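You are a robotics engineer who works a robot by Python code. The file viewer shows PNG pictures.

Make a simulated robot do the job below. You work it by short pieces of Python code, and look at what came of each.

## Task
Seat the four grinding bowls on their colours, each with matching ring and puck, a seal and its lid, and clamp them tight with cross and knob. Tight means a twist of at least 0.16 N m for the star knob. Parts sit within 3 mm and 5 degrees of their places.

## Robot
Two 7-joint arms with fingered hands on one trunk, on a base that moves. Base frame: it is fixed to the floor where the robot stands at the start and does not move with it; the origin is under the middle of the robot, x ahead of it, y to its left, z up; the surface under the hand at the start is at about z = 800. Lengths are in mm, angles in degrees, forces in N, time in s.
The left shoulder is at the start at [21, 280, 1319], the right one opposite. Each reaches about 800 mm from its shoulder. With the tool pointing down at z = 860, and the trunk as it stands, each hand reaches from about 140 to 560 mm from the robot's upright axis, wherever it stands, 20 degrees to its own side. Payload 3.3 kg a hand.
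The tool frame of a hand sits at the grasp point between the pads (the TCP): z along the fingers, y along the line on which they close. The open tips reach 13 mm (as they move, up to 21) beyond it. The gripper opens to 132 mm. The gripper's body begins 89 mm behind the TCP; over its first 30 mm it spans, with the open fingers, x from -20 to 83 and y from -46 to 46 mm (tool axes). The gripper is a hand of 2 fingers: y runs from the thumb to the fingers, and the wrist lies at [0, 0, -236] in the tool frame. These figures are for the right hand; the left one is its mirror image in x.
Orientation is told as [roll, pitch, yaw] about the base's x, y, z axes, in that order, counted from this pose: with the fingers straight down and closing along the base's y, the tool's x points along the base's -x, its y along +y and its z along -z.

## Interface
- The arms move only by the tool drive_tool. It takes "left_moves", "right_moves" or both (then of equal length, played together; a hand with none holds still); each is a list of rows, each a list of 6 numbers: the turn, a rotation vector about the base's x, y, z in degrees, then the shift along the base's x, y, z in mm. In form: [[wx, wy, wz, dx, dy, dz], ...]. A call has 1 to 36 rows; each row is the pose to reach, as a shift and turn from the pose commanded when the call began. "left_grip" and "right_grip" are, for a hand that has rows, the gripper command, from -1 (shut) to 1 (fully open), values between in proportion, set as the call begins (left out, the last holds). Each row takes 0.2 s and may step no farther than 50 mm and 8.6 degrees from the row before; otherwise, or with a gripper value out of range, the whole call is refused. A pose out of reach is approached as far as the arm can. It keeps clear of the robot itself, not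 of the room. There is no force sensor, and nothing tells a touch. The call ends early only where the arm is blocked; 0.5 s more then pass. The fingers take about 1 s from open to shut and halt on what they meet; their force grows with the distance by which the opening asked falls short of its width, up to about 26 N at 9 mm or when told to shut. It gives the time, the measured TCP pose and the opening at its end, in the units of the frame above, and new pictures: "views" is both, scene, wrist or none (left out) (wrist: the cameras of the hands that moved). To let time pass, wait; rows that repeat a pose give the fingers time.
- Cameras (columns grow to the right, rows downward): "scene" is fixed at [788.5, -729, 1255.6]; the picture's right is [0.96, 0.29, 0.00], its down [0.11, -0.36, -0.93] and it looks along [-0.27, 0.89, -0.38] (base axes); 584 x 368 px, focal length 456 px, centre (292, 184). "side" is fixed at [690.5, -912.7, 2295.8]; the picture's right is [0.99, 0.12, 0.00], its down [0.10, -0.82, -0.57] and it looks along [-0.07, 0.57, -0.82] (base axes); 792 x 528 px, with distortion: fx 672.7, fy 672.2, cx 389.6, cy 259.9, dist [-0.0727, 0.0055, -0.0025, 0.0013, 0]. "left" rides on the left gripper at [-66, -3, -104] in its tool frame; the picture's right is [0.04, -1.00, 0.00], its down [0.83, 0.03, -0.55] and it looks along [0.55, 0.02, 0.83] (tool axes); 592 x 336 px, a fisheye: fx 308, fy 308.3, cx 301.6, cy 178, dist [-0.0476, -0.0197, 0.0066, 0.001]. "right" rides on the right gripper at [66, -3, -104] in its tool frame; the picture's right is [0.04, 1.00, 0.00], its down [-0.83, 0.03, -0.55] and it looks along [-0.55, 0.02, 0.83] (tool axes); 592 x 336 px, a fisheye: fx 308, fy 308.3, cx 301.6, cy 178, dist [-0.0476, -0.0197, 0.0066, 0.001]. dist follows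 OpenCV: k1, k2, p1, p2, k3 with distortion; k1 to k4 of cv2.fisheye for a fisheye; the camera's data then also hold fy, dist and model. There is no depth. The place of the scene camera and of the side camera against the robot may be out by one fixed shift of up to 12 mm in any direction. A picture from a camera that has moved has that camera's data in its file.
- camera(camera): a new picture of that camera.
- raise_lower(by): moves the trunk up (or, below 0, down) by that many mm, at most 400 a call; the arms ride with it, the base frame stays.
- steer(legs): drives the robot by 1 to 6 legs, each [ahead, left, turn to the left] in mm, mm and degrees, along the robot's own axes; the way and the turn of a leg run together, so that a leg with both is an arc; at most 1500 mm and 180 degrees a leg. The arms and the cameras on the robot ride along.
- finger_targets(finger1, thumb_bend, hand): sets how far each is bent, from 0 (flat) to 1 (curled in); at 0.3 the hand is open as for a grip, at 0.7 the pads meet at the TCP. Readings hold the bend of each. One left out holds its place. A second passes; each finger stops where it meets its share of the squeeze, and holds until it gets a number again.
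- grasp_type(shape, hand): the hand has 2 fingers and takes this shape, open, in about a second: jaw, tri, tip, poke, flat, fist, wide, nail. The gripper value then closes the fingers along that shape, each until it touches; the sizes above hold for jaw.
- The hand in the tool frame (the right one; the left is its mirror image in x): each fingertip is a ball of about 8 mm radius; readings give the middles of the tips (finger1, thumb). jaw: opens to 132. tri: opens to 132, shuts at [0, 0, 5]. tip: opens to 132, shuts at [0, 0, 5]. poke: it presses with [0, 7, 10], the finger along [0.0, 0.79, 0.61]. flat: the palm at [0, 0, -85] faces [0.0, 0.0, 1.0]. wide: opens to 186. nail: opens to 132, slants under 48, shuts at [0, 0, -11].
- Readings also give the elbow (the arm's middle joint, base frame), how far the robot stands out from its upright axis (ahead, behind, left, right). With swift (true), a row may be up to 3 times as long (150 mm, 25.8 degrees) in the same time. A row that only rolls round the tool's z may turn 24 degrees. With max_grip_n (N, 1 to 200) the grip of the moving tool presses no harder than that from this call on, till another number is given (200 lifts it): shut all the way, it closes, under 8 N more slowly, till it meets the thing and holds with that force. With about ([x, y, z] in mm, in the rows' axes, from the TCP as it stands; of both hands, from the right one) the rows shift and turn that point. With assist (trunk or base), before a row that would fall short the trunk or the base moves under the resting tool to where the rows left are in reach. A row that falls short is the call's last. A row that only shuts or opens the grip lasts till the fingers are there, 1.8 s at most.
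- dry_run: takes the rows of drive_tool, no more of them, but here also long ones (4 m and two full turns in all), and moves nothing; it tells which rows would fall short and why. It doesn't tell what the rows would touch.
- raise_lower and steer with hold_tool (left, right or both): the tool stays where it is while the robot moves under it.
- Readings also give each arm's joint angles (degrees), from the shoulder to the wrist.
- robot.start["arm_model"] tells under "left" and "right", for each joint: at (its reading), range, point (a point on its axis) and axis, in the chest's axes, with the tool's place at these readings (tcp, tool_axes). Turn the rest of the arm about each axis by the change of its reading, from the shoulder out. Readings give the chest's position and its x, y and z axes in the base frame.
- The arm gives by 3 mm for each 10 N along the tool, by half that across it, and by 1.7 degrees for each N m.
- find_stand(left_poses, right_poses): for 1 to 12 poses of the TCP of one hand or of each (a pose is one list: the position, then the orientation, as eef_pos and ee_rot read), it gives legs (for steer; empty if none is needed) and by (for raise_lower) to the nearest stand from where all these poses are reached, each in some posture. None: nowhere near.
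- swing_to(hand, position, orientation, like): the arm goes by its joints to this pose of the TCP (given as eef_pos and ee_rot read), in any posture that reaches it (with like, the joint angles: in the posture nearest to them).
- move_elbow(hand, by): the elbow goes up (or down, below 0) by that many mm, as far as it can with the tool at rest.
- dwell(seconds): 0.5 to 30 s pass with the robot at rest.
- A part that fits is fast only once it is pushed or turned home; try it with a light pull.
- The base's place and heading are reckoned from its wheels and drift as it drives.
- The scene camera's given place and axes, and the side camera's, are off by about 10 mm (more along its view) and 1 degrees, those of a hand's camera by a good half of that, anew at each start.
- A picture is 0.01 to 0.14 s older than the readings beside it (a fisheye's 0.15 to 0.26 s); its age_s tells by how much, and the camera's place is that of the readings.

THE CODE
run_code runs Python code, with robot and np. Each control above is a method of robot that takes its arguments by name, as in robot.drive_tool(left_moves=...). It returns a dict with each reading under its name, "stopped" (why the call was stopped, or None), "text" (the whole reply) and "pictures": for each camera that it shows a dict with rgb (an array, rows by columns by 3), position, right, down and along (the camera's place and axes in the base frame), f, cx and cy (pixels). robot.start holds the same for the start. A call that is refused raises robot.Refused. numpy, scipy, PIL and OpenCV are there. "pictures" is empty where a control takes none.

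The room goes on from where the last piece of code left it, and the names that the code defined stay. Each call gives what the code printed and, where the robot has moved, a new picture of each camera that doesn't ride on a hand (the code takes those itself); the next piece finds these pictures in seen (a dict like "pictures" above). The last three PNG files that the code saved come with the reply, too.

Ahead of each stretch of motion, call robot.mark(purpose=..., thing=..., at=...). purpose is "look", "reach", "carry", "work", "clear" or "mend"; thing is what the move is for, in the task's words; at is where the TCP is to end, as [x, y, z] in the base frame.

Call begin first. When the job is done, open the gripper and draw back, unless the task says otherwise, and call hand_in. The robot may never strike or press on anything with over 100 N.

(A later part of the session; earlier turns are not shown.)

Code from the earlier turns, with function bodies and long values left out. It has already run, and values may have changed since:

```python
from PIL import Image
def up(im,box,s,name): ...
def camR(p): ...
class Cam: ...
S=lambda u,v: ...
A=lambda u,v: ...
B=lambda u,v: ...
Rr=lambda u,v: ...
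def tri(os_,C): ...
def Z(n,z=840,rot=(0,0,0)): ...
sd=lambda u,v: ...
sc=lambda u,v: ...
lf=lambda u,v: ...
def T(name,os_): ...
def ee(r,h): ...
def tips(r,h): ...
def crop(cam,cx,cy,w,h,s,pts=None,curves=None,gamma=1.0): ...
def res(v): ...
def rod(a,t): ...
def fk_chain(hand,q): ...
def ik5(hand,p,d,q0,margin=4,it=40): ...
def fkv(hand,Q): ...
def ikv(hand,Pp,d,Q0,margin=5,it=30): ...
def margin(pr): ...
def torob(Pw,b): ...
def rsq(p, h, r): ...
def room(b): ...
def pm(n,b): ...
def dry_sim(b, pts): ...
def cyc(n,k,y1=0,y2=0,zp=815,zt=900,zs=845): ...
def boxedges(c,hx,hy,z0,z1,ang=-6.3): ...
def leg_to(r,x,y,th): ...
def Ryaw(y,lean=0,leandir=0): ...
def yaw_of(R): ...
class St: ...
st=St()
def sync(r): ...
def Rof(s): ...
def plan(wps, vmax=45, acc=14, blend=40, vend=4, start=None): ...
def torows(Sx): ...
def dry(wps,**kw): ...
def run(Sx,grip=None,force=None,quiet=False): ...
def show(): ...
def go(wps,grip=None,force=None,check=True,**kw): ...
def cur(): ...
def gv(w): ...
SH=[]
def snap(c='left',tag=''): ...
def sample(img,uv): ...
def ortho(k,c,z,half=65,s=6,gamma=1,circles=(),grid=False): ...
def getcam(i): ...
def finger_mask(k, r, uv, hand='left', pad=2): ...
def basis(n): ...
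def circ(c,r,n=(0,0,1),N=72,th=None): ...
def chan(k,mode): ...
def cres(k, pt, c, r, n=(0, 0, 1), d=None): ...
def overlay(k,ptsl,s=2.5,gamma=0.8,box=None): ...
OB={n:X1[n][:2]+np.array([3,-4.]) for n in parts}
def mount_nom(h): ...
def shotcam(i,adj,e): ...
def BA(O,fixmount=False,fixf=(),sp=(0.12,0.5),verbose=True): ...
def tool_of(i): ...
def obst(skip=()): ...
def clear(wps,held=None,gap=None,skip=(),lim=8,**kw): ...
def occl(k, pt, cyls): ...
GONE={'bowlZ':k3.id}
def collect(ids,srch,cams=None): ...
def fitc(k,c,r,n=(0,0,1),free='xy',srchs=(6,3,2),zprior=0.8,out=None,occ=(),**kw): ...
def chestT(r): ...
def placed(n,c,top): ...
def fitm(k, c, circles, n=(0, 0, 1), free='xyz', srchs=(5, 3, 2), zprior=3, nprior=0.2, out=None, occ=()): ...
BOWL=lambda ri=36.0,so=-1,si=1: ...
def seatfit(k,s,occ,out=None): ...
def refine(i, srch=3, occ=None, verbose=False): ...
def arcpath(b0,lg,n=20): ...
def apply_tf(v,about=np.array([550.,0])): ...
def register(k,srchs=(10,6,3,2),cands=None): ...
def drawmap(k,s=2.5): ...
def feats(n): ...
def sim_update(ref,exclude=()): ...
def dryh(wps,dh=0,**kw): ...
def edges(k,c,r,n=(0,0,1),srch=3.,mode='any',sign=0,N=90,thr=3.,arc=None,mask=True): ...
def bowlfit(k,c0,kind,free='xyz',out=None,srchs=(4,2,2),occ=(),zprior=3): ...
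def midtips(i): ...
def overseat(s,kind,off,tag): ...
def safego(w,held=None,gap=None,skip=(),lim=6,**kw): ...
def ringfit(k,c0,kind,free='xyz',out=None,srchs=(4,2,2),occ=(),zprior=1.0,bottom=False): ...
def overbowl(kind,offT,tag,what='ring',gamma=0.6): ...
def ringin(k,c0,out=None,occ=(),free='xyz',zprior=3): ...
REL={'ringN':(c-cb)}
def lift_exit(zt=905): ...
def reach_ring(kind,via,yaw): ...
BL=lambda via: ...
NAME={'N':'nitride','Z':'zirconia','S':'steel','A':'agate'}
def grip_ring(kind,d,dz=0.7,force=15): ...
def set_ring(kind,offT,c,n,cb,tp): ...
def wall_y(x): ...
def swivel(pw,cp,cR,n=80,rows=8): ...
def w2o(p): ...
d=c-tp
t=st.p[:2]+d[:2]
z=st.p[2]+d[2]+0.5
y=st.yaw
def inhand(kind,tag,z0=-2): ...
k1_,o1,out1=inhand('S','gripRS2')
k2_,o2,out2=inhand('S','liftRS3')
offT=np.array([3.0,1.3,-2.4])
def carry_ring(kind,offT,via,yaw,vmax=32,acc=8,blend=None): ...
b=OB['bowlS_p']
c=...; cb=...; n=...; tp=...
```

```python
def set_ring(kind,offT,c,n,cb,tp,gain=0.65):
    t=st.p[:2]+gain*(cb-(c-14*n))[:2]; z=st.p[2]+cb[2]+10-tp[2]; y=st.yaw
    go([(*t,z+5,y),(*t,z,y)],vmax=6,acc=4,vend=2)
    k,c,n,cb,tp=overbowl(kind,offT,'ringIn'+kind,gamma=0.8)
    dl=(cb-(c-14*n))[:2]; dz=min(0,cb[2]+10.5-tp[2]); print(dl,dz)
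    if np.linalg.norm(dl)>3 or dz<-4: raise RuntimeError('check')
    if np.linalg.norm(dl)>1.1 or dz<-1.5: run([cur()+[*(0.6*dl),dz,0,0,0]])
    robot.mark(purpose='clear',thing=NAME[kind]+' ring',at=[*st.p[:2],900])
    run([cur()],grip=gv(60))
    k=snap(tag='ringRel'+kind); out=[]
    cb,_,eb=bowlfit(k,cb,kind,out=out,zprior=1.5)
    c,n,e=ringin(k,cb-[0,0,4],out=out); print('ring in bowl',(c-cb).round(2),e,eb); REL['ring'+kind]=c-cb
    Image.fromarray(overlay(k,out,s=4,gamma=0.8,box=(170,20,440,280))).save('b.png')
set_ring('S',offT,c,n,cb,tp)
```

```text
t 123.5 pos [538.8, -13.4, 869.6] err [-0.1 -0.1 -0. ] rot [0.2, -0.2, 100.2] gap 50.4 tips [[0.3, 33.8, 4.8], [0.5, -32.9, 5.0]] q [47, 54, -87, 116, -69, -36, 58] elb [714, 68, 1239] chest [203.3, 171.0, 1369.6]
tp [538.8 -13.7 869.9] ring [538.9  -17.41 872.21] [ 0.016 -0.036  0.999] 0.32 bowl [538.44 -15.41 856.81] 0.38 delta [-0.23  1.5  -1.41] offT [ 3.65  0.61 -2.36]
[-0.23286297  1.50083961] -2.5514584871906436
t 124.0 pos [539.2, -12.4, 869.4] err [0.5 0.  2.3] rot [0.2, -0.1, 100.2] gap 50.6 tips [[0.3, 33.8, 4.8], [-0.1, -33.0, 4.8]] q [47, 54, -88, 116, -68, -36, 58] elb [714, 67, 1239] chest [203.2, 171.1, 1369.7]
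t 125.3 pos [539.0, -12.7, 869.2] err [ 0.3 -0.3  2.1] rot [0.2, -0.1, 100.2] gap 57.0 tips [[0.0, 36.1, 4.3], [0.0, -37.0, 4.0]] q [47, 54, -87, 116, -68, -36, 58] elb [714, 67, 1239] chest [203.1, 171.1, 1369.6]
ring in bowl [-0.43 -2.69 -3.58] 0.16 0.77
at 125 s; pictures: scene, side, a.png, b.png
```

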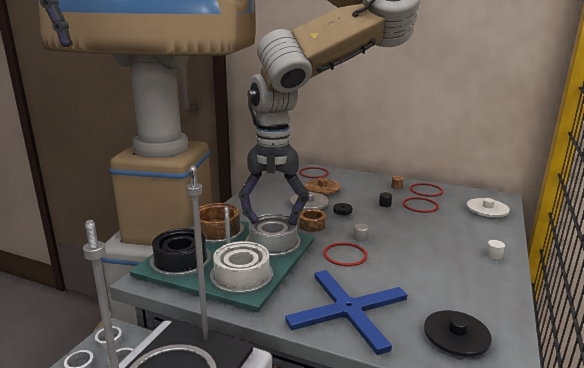

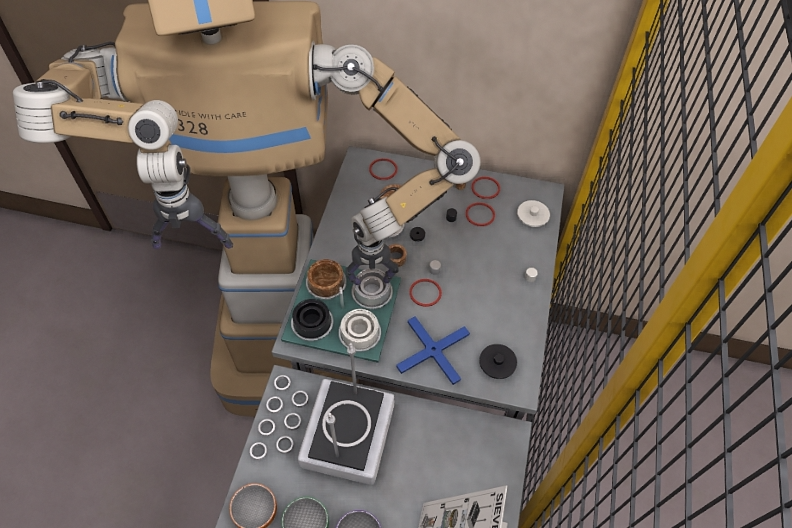

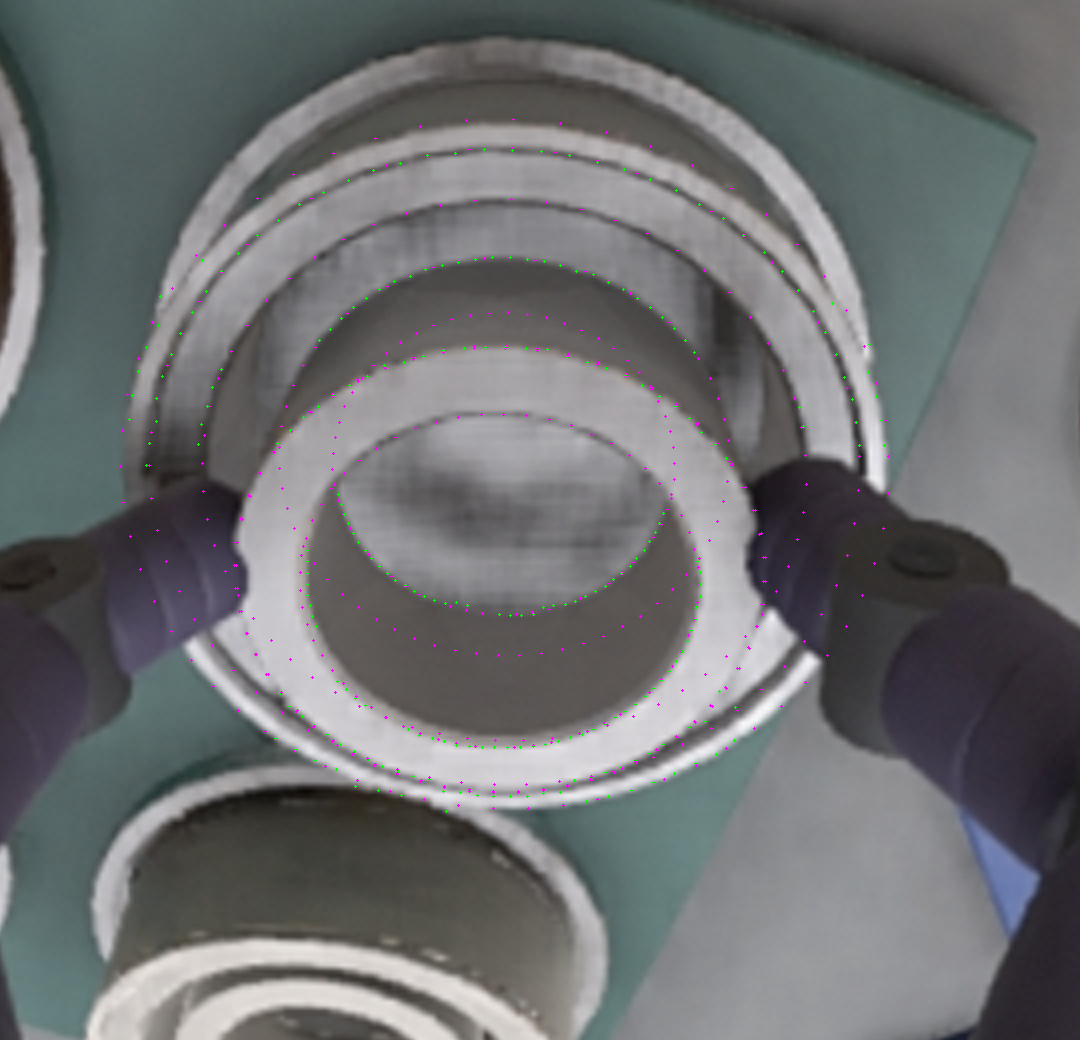

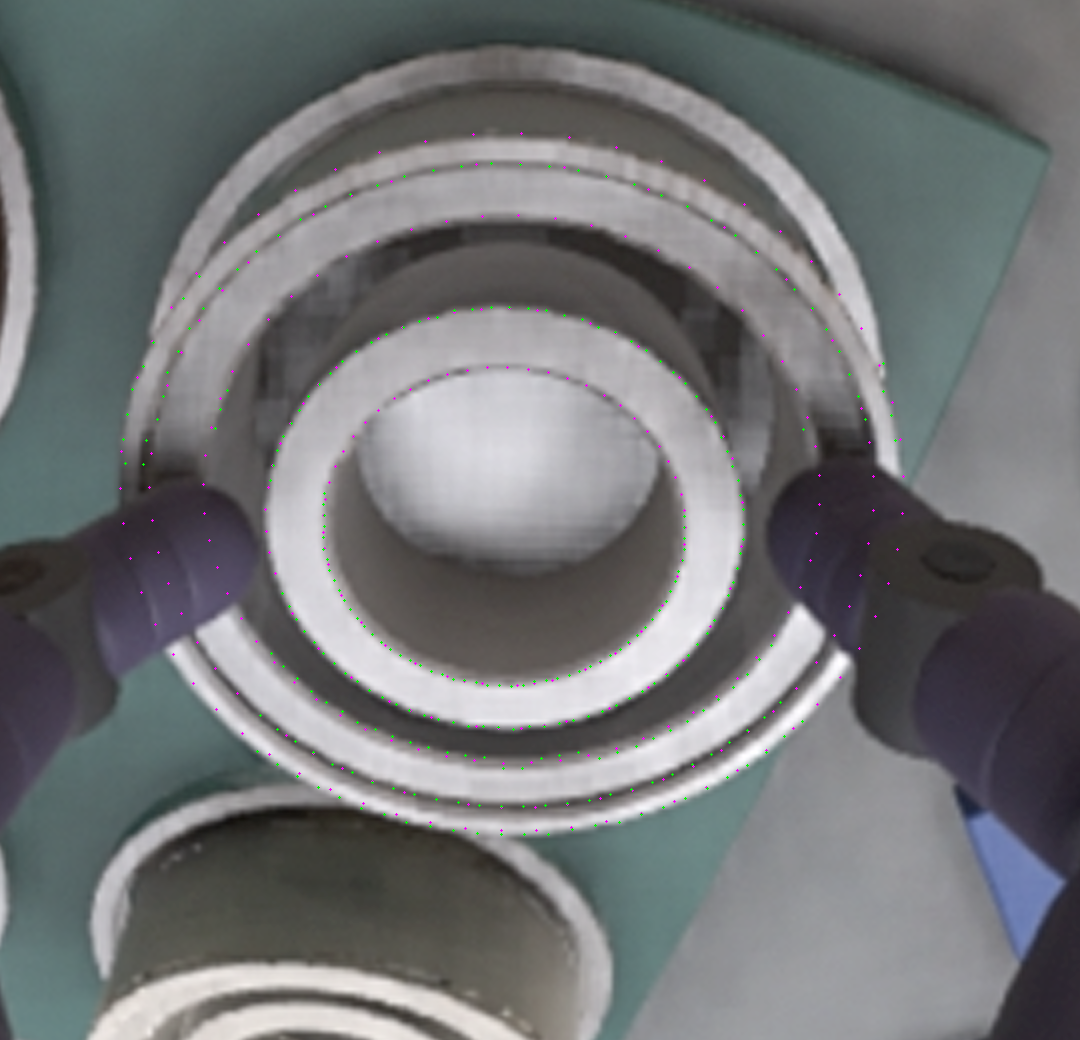

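```python
k=getcam([i for i,s in enumerate(SH) if s['tag']=='ringRelS'][0]); tp,tR=tool_of(k.id)
cb,_,eb=bowlfit(k,[538.4,-15.4,858.5],'S',zprior=0.6); c,n,e=ringin(k,cb+[0,-2,-3.6]); print(tp,cb,c,e,eb)
u=np.array([np.cos(np.radians(100)),np.sin(np.radians(100))])
base_=st.p[:2]+(cb-tp)[:2]; zc=st.p[2]+(c[2]+8-tp[2])
robot.mark(purpose='mend',thing='steel ring',at=[*(base_+10*u),zc])
run([cur()+[0,0,4,0,0,0]],quiet=True)
run([cur()],grip=gv(2))
if st.r['left_finger_gap']>6: run([cur()]*4)
go([(*(base_+2*u),zc-1,100),(*(base_+9*u),zc-1,100)],vmax=4,acc=3,vend=2,blend=3)
def ringstate(kind,tag):
    k=snap(tag=tag); tp,tR=tool_of(k.id); out=[]
    cb,_,eb=bowlfit(k,[*OB['bowl'+kind+'_p'],858],kind,out=out,zprior=0.8,srchs=(5,3,2))
    c,n,e=ringin(k,cb+[0,-1,-3.6],out=out,zprior=0.5); print('ring in bowl',(c-cb).round(2),e,eb,'tcp-bowl',(tp-cb).round(1))
    Image.fromarray(overlay(k,out,s=4,gamma=0.8,box=(170,20,440,280))).save('a.png'); return c,cb,tp
c,cb,tp=ringstate('S','nudge1')
```

```text
[537.43087904 -13.63886739 867.92834601] [538.1402202  -16.09826674 858.54641685] [537.71072677 -18.78178237 854.97507063] 0.16 0.77
t 128.5 pos [537.8, -10.6, 872.9] err [-0.9  1.8  1.8] rot [0.3, -0.2, 100.2] gap 0.0 tips [[0.5, 5.9, 5.4], [0.2, -7.1, 4.8]] q [47, 55, -87, 117, -69, -36, 59] elb [715, 70, 1240] chest [203.1, 171.1, 1369.6]
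t 130.0 pos [537.3, -5.0, 860.8] err [-0.6  1.  -0.3] rot [0.3, -0.2, 100.2] gap 0.0 tips [[0.5, 5.9, 5.4], [0.0, -5.6, 3.2]] q [45, 54, -88, 116, -66, -37, 56] elb [713, 72, 1234] chest [203.0, 171.2, 1369.6]
ring in bowl [-0.17 -3.04 -5.07] 0.24 0.48 tcp-bowl [-1.3  9.1  1.9]
at 130 s; pictures: scene, side, a.png
```

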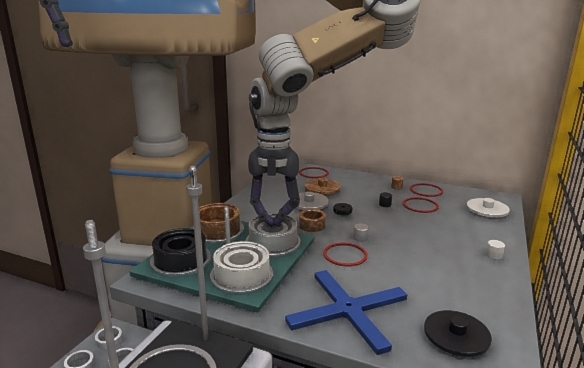

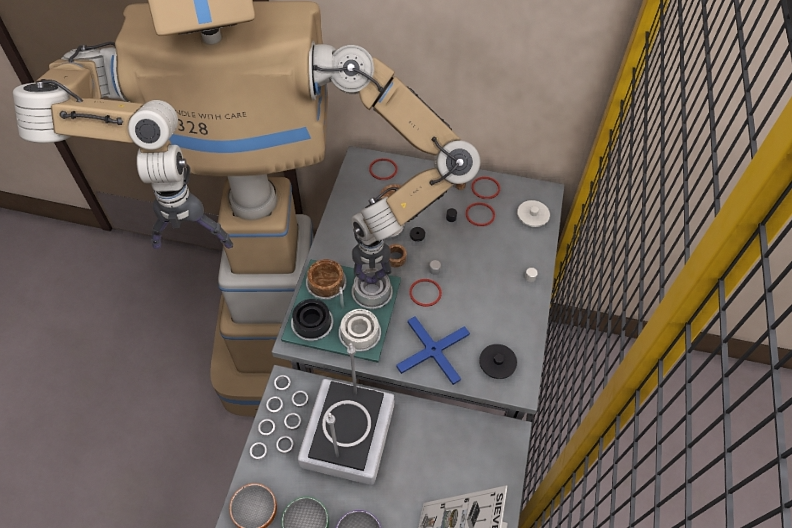

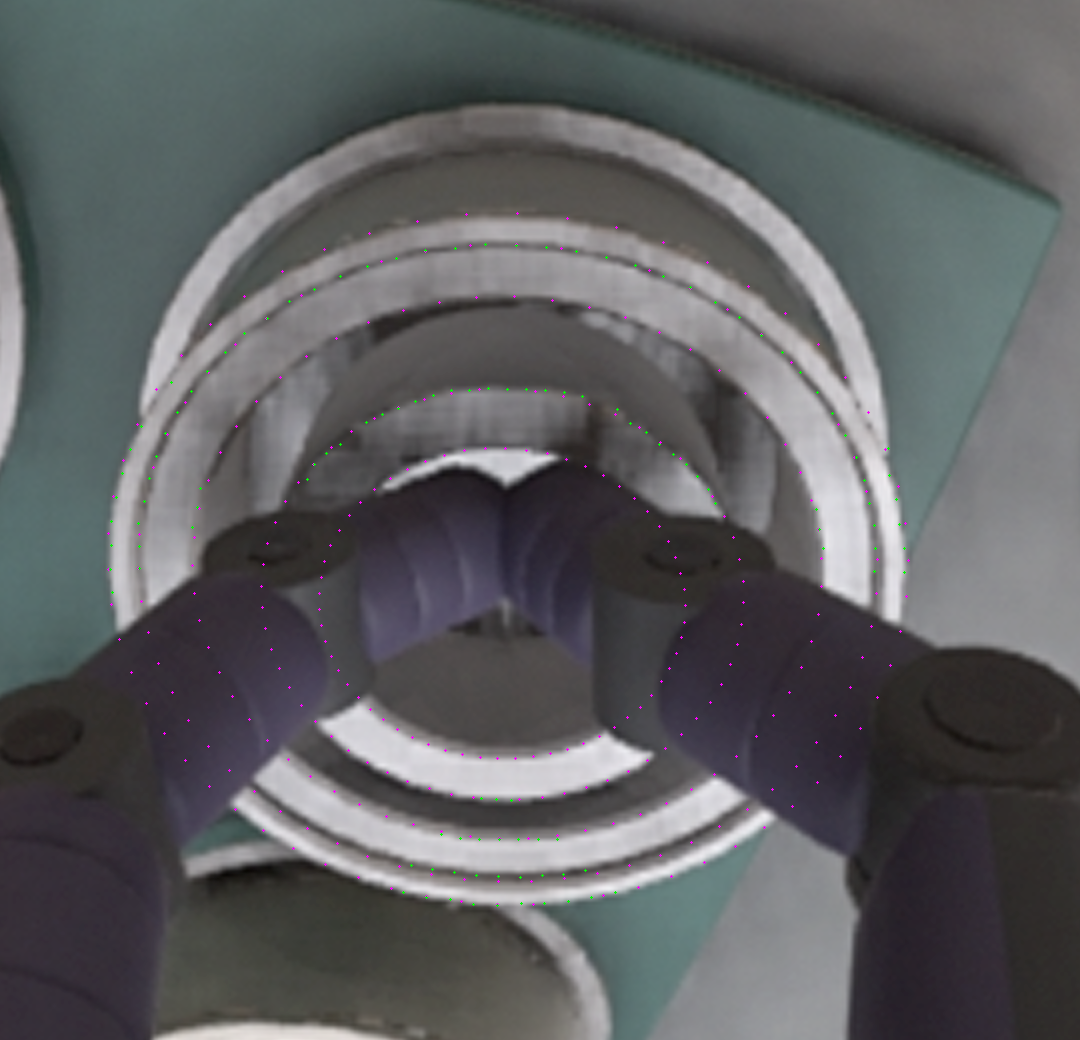

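```python
u2=np.array([0.05,1.0])
run([cur()+[*(1.5*u2),0,0,0,0],cur()+[*(3*u2),0,0,0,0]])
c,cb,tp=ringstate('S','nudge2')
```

```text
t 130.6 pos [538.0, -3.0, 859.7] err [-0.   0.  -1.4] rot [0.3, -0.1, 100.1] gap 0.0 tips [[0.5, 5.9, 5.4], [0.0, -5.6, 3.2]] q [45, 55, -88, 116, -66, -38, 56] elb [715, 76, 1234] chest [202.9, 171.1, 1369.6]
ring in bowl [-0.11 -1.26 -3.97] 0.4 0.52 tcp-bowl [-1.5 10.9  1.6]
at 131 s; pictures: scene, side, a.png
```

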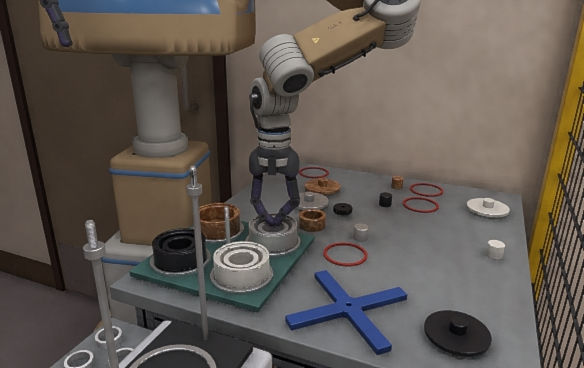

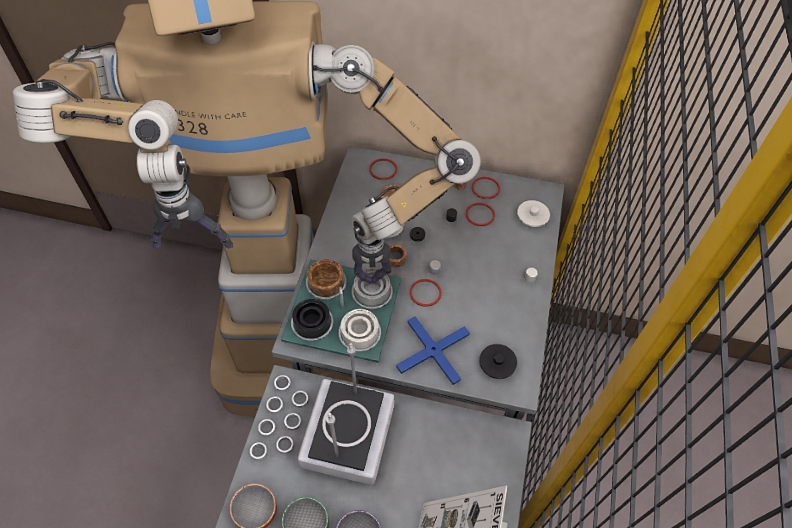

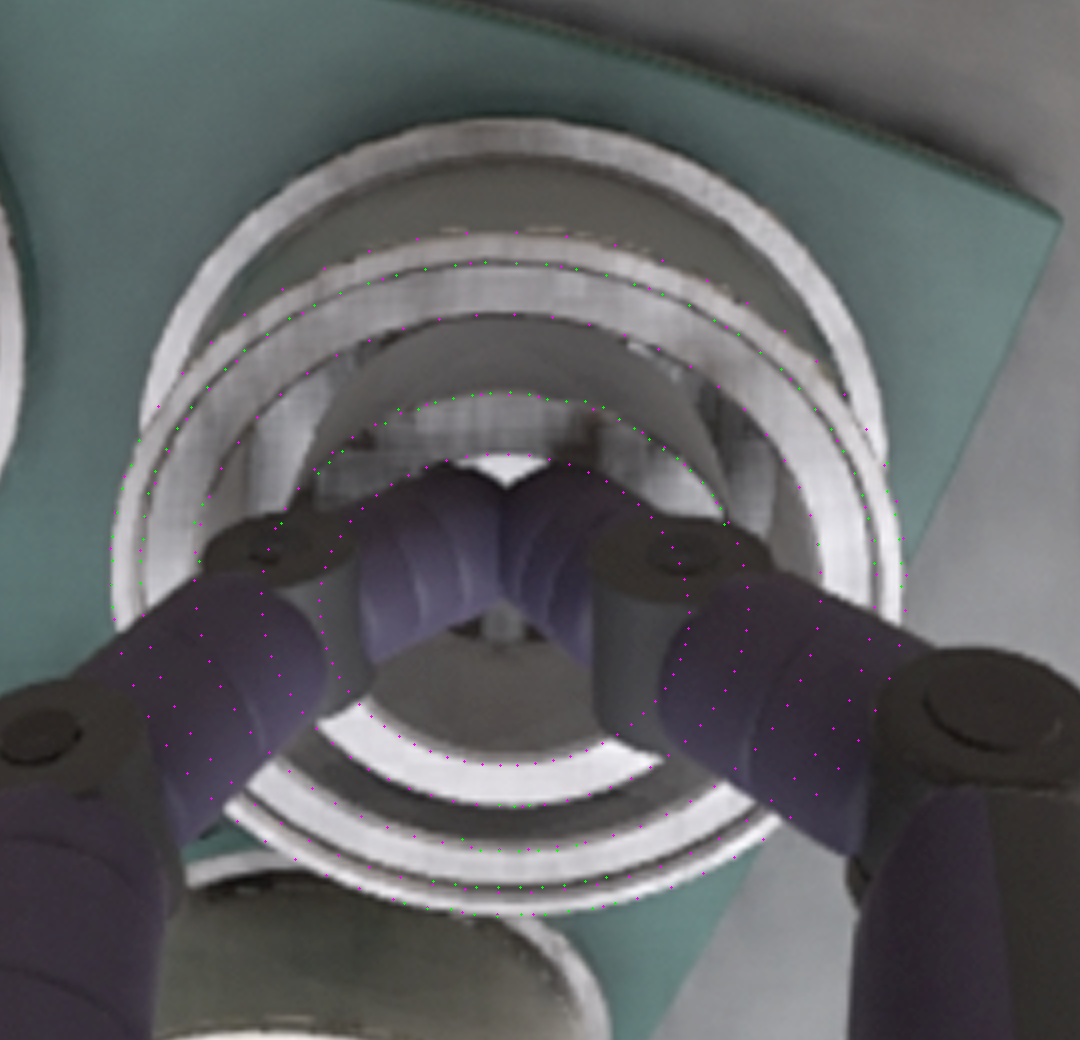

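```python
run([cur()+[0,1.1,0,0,0,0]],quiet=True)
c,cb,tp=ringstate('S','nudge3'); REL['ringS']=c-cb
p=OB['ringA']
robot.mark(purpose='clear',thing='steel ring',at=[*(st.p[:2]+[0,-4]),880])
go([(*(st.p[:2]+[0,-4]),st.p[2]+3,100),(*(st.p[:2]+[0,-4]),880,100)],blend=3,vend=12)
k,c,d=reach_ring('A',[(*(st.p[:2]+[8,20]),890,100),(*(p+[-6,-14]),885,100)],100)
```

```text
ring in bowl [ 0.55 -0.65 -4.4 ] 0.35 0.47 tcp-bowl [-1.2 11.8  1.5]
t 131.9 pos [537.5, -6.4, 880.2] err [-0.5 -0.5  0.2] rot [0.3, 0.0, 100.2] gap 0.0 tips [[0.5, 5.9, 5.4], [0.0, -5.6, 3.2]] q [47, 56, -87, 120, -71, -36, 61] elb [719, 71, 1242] chest [203.0, 171.2, 1369.6]
t 133.7 pos [589.2, 108.1, 851.7] err [-0.3  2.9 -0.3] rot [0.2, -0.3, 100.0] gap 68.2 tips [[0.4, 42.4, 4.8], [0.7, -43.3, 4.0]] q [27, 75, -92, 124, -36, -43, 31] elb [757, 169, 1276] chest [204.5, 172.1, 1370.3]
ring [586.63 106.27 830.98] 0.51 d [ -0.77  -0.65 -21.13]
at 134 s; pictures: scene, side, a.png
```

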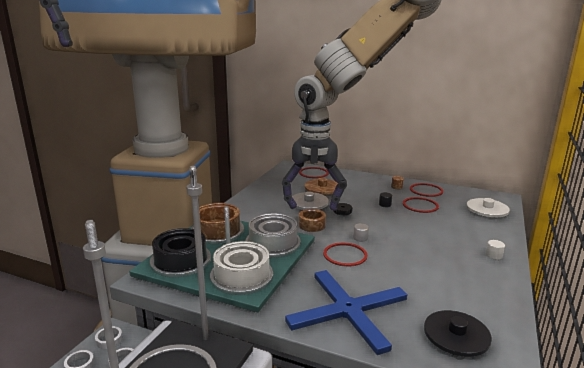

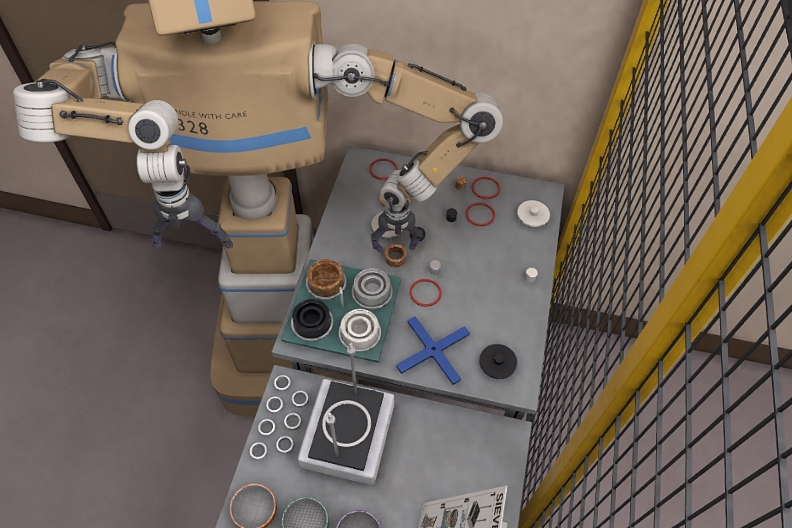

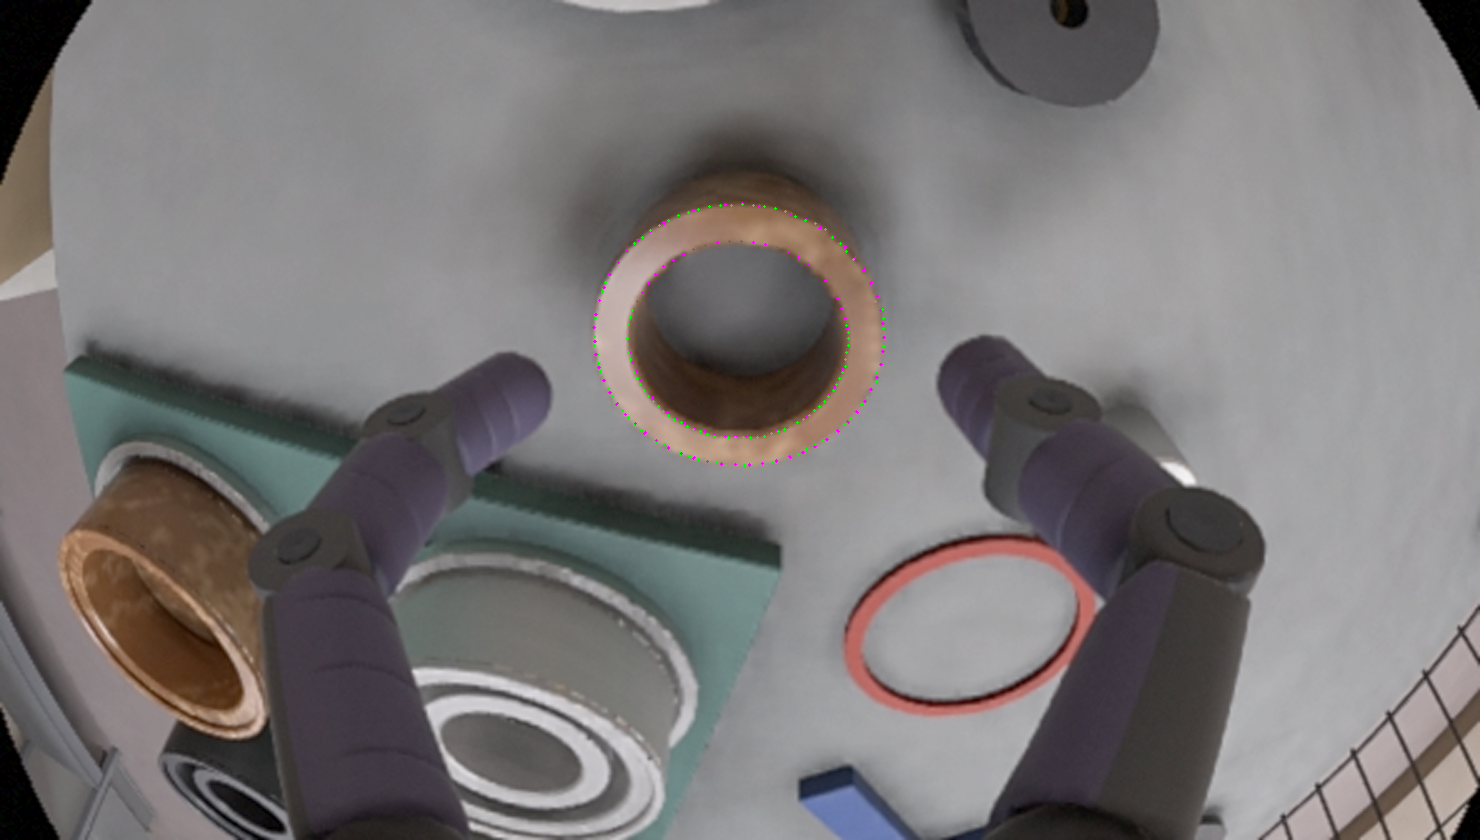

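```python
tp,tR=tool_of(k.id); c2,_,e=ringfit(k,[*c[:2],828.8],'A',free='xy'); d=c2-tp; print(d,e)
def grip_ring(kind,d,dz=0.7,force=14):
    n='ring'+kind; t=st.p[:2]+d[:2]; z=st.p[2]+d[2]+dz; y=st.yaw
    go([(*t,z+10,y),(*t,z,y)],vmax=10,acc=6,vend=3)
    run([cur()],grip=-1,force=force)
    del OB[n]
    k,offT,out=inhand(kind,'gripR'+kind,0); GONE[n]=k.id
    assert 46<st.r['left_finger_gap']<57 and offT[2]<3.3, 'grip'
    return offT
offT=grip_ring('A',d,dz=0.5)
b=OB['bowlA_p']
k,c,n,cb,tp=carry_ring('A',offT,[(*st.p[:2],898,100),(500,30,903,100),(*(b+[3,2]),903,100)],100,vmax=26,acc=5,blend=[25,40,20])
```

```text
[ -1.05085906  -1.31689675 -23.31238529] 1.24
t 134.8 pos [587.1, 104.5, 829.7] err [-1.3  0.6  0.5] rot [0.3, -0.2, 100.3] gap 68.2 tips [[0.4, 42.4, 4.8], [0.7, -43.3, 4.0]] q [25, 72, -92, 119, -32, -42, 28] elb [751, 163, 1261] chest [204.5, 172.0, 1370.3]
t 136.2 pos [588.4, 105.1, 828.8] err [-0.   1.2 -0.4] rot [0.3, -0.1, 100.3] gap 51.0 tips [[0.8, 33.5, 5.0], [-0.1, -34.7, 4.3]] q [25, 72, -92, 119, -32, -42, 27] elb [751, 163, 1261] chest [204.6, 172.0, 1370.3]
  in hand [-1.57 -0.41 -2.34] [ 0.004 -0.006  1.   ] 0.35 z 830.6
t 140.3 pos [416.7, -4.0, 877.7] err [-0.5 -2.5 -0.3] rot [0.1, -0.1, 100.1] gap 50.9 tips [[0.8, 33.5, 5.0], [-0.1, -34.7, 4.3]] q [65, 25, -114, 119, -70, -36, 96] elb [606, -45, 1242] chest [201.0, 170.0, 1369.1]
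tp [417.1  -2.5 877.8] ring [417.09  -1.25 879.35] [0.001 0.004 1.   ] 0.47 bowl [416.07   1.84 858.64] 0.42 delta [-1.02  3.14 -6.7 ] offT [-1.2  -0.22 -1.53]
at 140 s; pictures: scene, side, a.png
```

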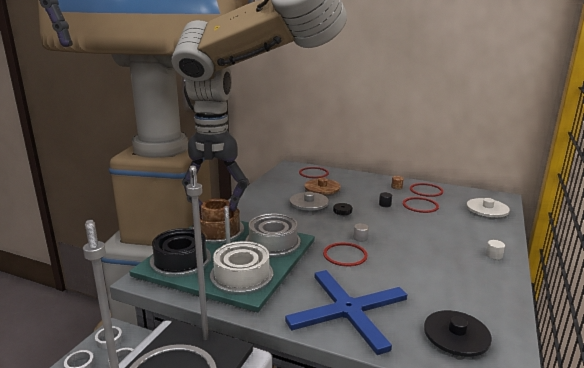

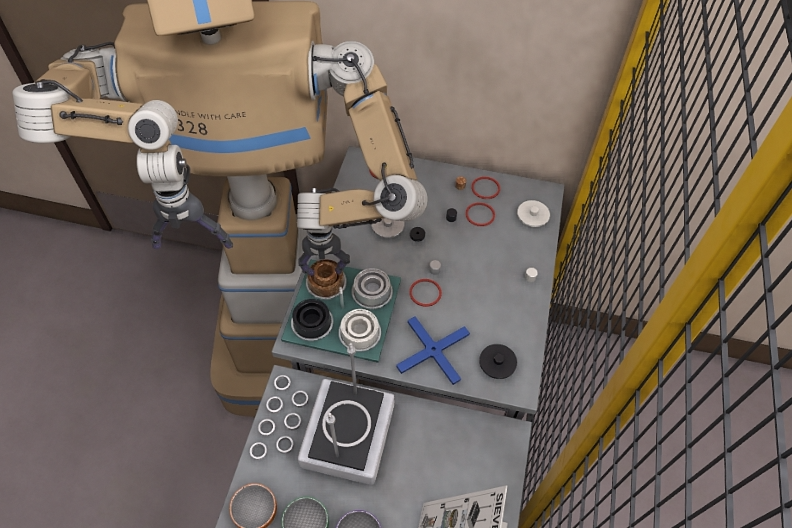

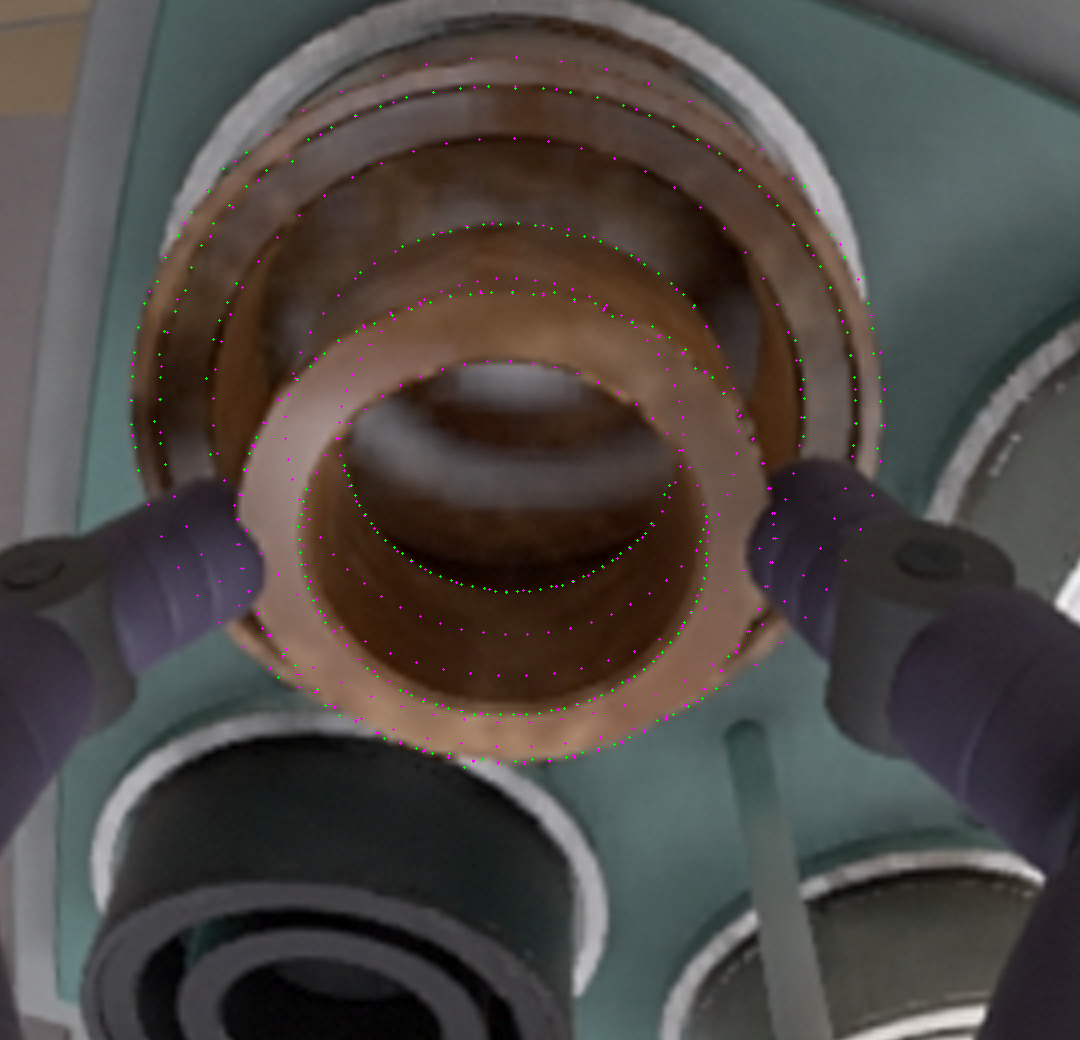

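```python
def set_ring(kind,offT,c,n,cb,tp,gain=0.7):
    t=st.p[:2]+gain*(cb-(c-14*n))[:2]; z=st.p[2]+(cb[2]+858.6)/2+10.6-tp[2]; y=st.yaw
    go([(*t,z+5,y),(*t,z,y)],vmax=6,acc=4,vend=2)
    for it in range(2):
        k,c,n,cb,tp=overbowl(kind,offT,'ringIn'+kind,gamma=0.8)
        dl=(cb-(c-14*n))[:2]
        if np.linalg.norm(dl)>3: raise RuntimeError('check')
        if np.linalg.norm(dl)<1.1 or it==1: break
        run([cur()+[*(0.7*dl),0,0,0,0]])
    robot.mark(purpose='clear',thing=NAME[kind]+' ring',at=[*st.p[:2],900])
    run([cur()],grip=gv(60))
    k=snap(tag='ringRel'+kind); out=[]
    cb,_,eb=bowlfit(k,cb,kind,out=out,zprior=1.5)
    c,n,e=ringin(k,cb-[0,0,4],out=out); print('ring in bowl',(c-cb).round(2),e,eb); REL['ring'+kind]=c-cb
    Image.fromarray(overlay(k,out,s=4,gamma=0.8,box=(170,20,440,280))).save('b.png')
set_ring('A',offT,c,n,cb,tp)
```

```text
t 141.2 pos [416.3, 0.5, 868.7] err [-0.2 -0.2 -0.7] rot [0.1, -0.1, 100.1] gap 50.9 tips [[0.8, 33.5, 5.0], [-0.1, -34.7, 4.3]] q [64, 25, -114, 118, -69, -38, 95] elb [606, -46, 1235] chest [201.0, 170.0, 1369.1]
tp [ 4.153e+02 -4.000e-01  8.687e+02] ring [415.37   1.   870.48] [0.007 0.006 1.   ] 0.48 bowl [4.1538e+02 2.8000e-01 8.5625e+02] 0.69 delta [ 0.1  -0.63 -0.23] offT [-1.34 -0.29 -1.78]
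t 142.1 pos [416.6, 0.7, 868.4] err [ 0.1  0.  -1. ] rot [0.3, -0.1, 100.3] gap 57.9 tips [[-0.6, 36.9, 5.1], [-0.1, -36.9, 4.5]] q [64, 25, -114, 118, -68, -38, 94] elb [609, -40, 1236] chest [200.8, 170.1, 1369.1]
ring in bowl [ 1.3   0.23 -3.08] 0.21 0.53
at 142 s; pictures: scene, side, a.png, b.png
```

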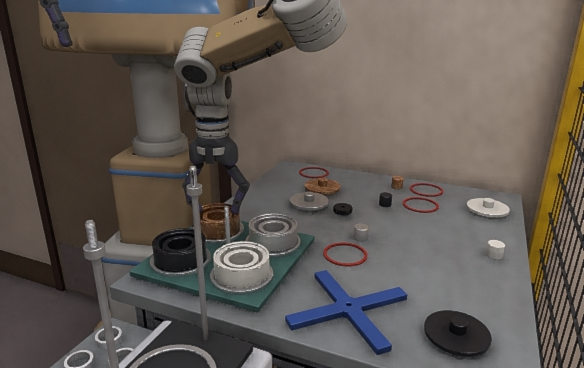

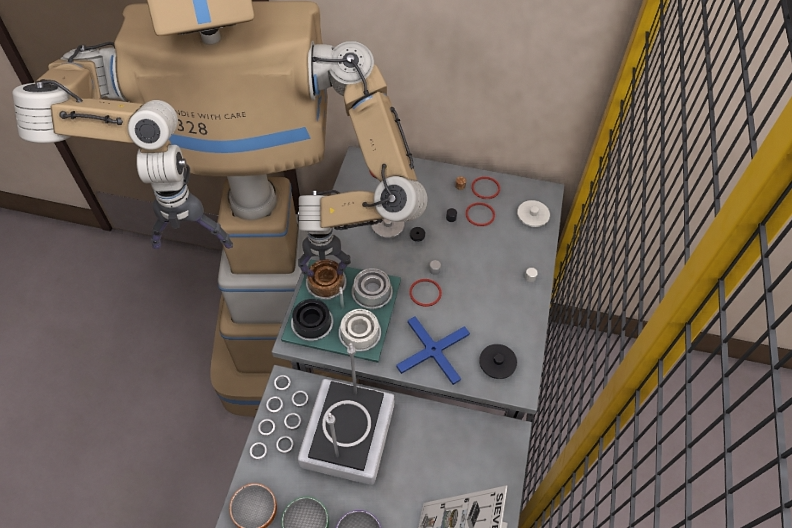

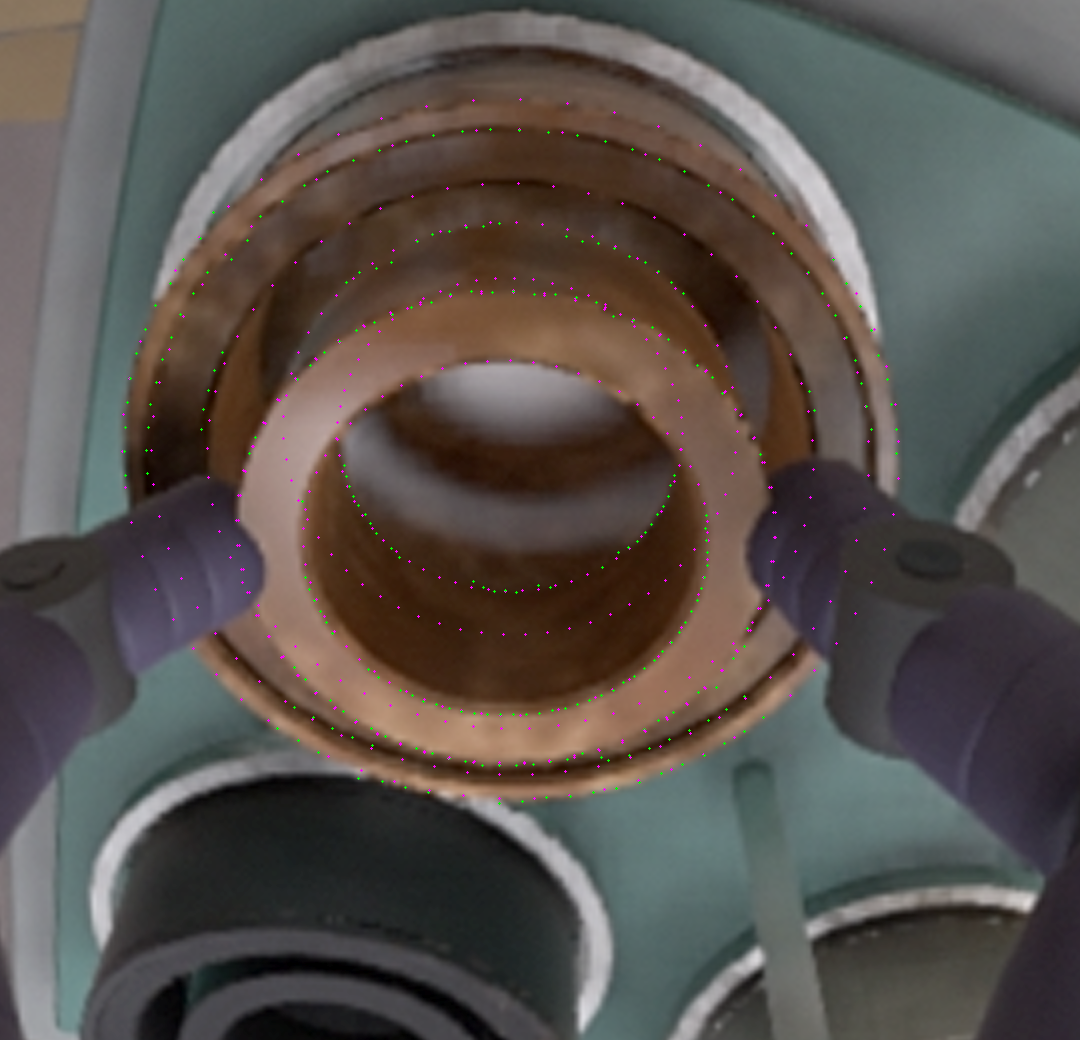

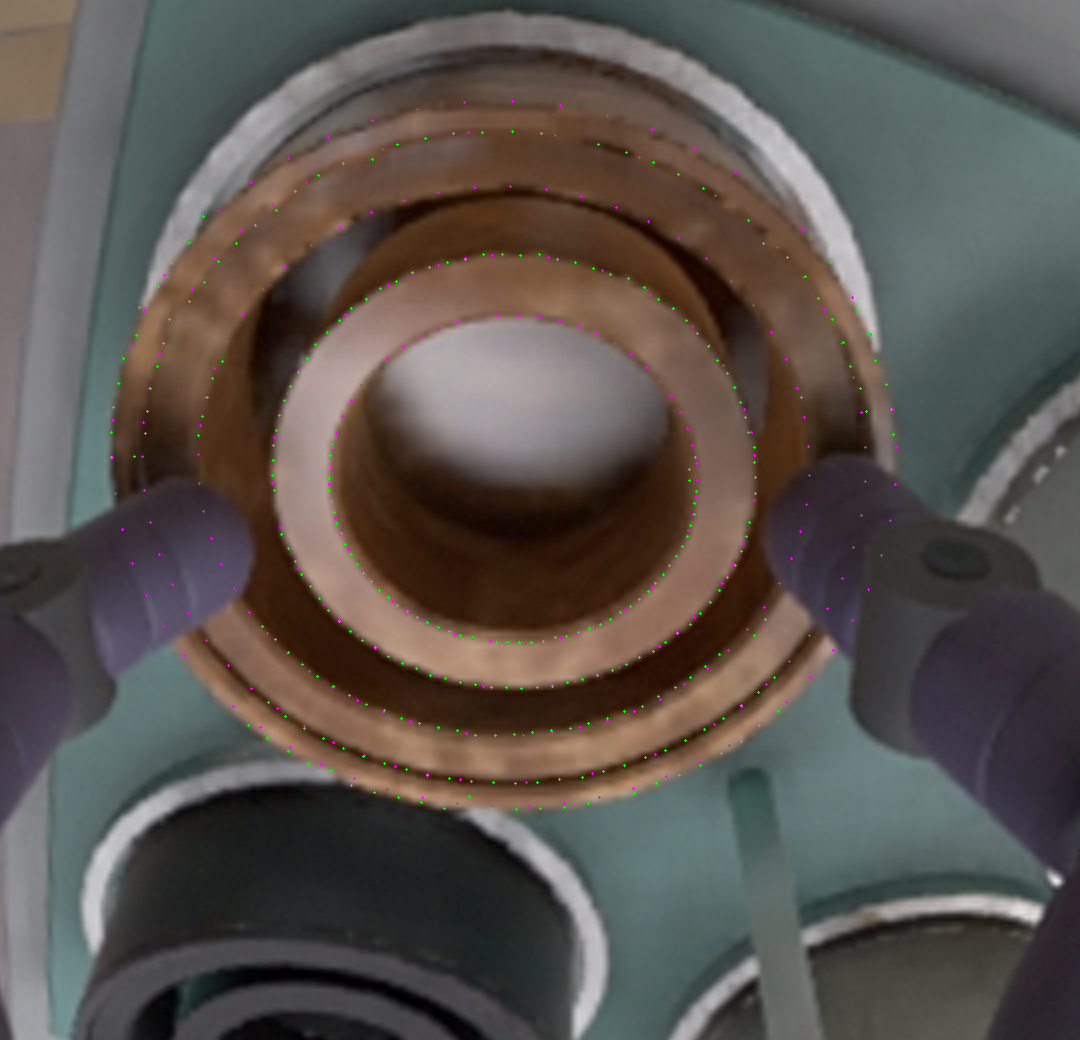

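```python
def puckfit(k,c0,kind,free='xyz',out=None,srchs=(6,3,2),occ=(),zprior=1.0,bottom=True,rp=None):
    rp=rp or RP; so={'N':0,'Z':-1,'S':-1,'A':0}[kind]
    cs=[(rp,0,dict(sign=so,arc=('far',0.1),thr=2,N=60)),(rp-0.2,0,dict(sign=-1,arc=('near',0.1),thr=2,N=60))]
    if bottom: cs+=[(rp,-27.5,dict(sign=0,arc=('near',0.1),N=60))]
    return fitm(k,c0,cs,free=free,srchs=srchs,out=out,occ=occ,zprior=zprior)
RP=14.6
def reach_puck(kind,via,yaw,blend=None):
    n='puck'+kind; p=OB[n]
    robot.mark(purpose='reach',thing=NAME[kind]+' puck',at=[*p,829])
    safego(via+[(*p,850,yaw)],gap=44,grip=gv(42),skip=[m for m in OB if m.endswith('_p') and np.linalg.norm(OB[m]-st.p[:2])<10]+[n],blend=blend or BL(via))
    k=snap(tag='hoverP'+kind); tp,tR=tool_of(k.id); out=[]
    c,nn,e=puckfit(k,[*p,828.3],kind,out=out,srchs=(10,5,3,2),free='xy',bottom=False); d=c-tp; print('puck',c.round(2),e,'d',d.round(2))
    Image.fromarray(overlay(k,out,s=2.5,gamma=0.7)).save('a.png'); return k,c,d
p=OB['puckS']
k,c,d=reach_puck('S',lift_exit(895)+[(540,30,897,100),(*(p+[-25,-6]),880,100)],100)
print(fitc(k,c,RP,free='xyr',sign=-1,srchs=(3,2))[:2], fitc(k,c-[0,0,27.5],RP,free='xyz',zprior=4,sign=0,arc=('near',0.1),srchs=(3,2))[:2])
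```

```text
t 144.7 pos [696.8, 77.5, 847.8] err [-0.6 -0.4 -2.2] rot [0.2, -0.2, 100.1] gap 41.0 tips [[0.3, 29.3, 5.1], [-0.2, -28.4, 5.6]] q [56, 82, -118, 109, -30, -20, 20] elb [769, 171, 1325] chest [203.1, 171.7, 1370.3]
puck [698.44  78.27 828.3 ] 0.51 d [  2.85   0.77 -20.12]
(array([698.60104331,  79.03444184, 828.3       ]), np.float64(13.719606085301935)) (array([698.65423713,  78.76338469, 801.97366404]), 14.6)
at 145 s; pictures: scene, side, a.png
```

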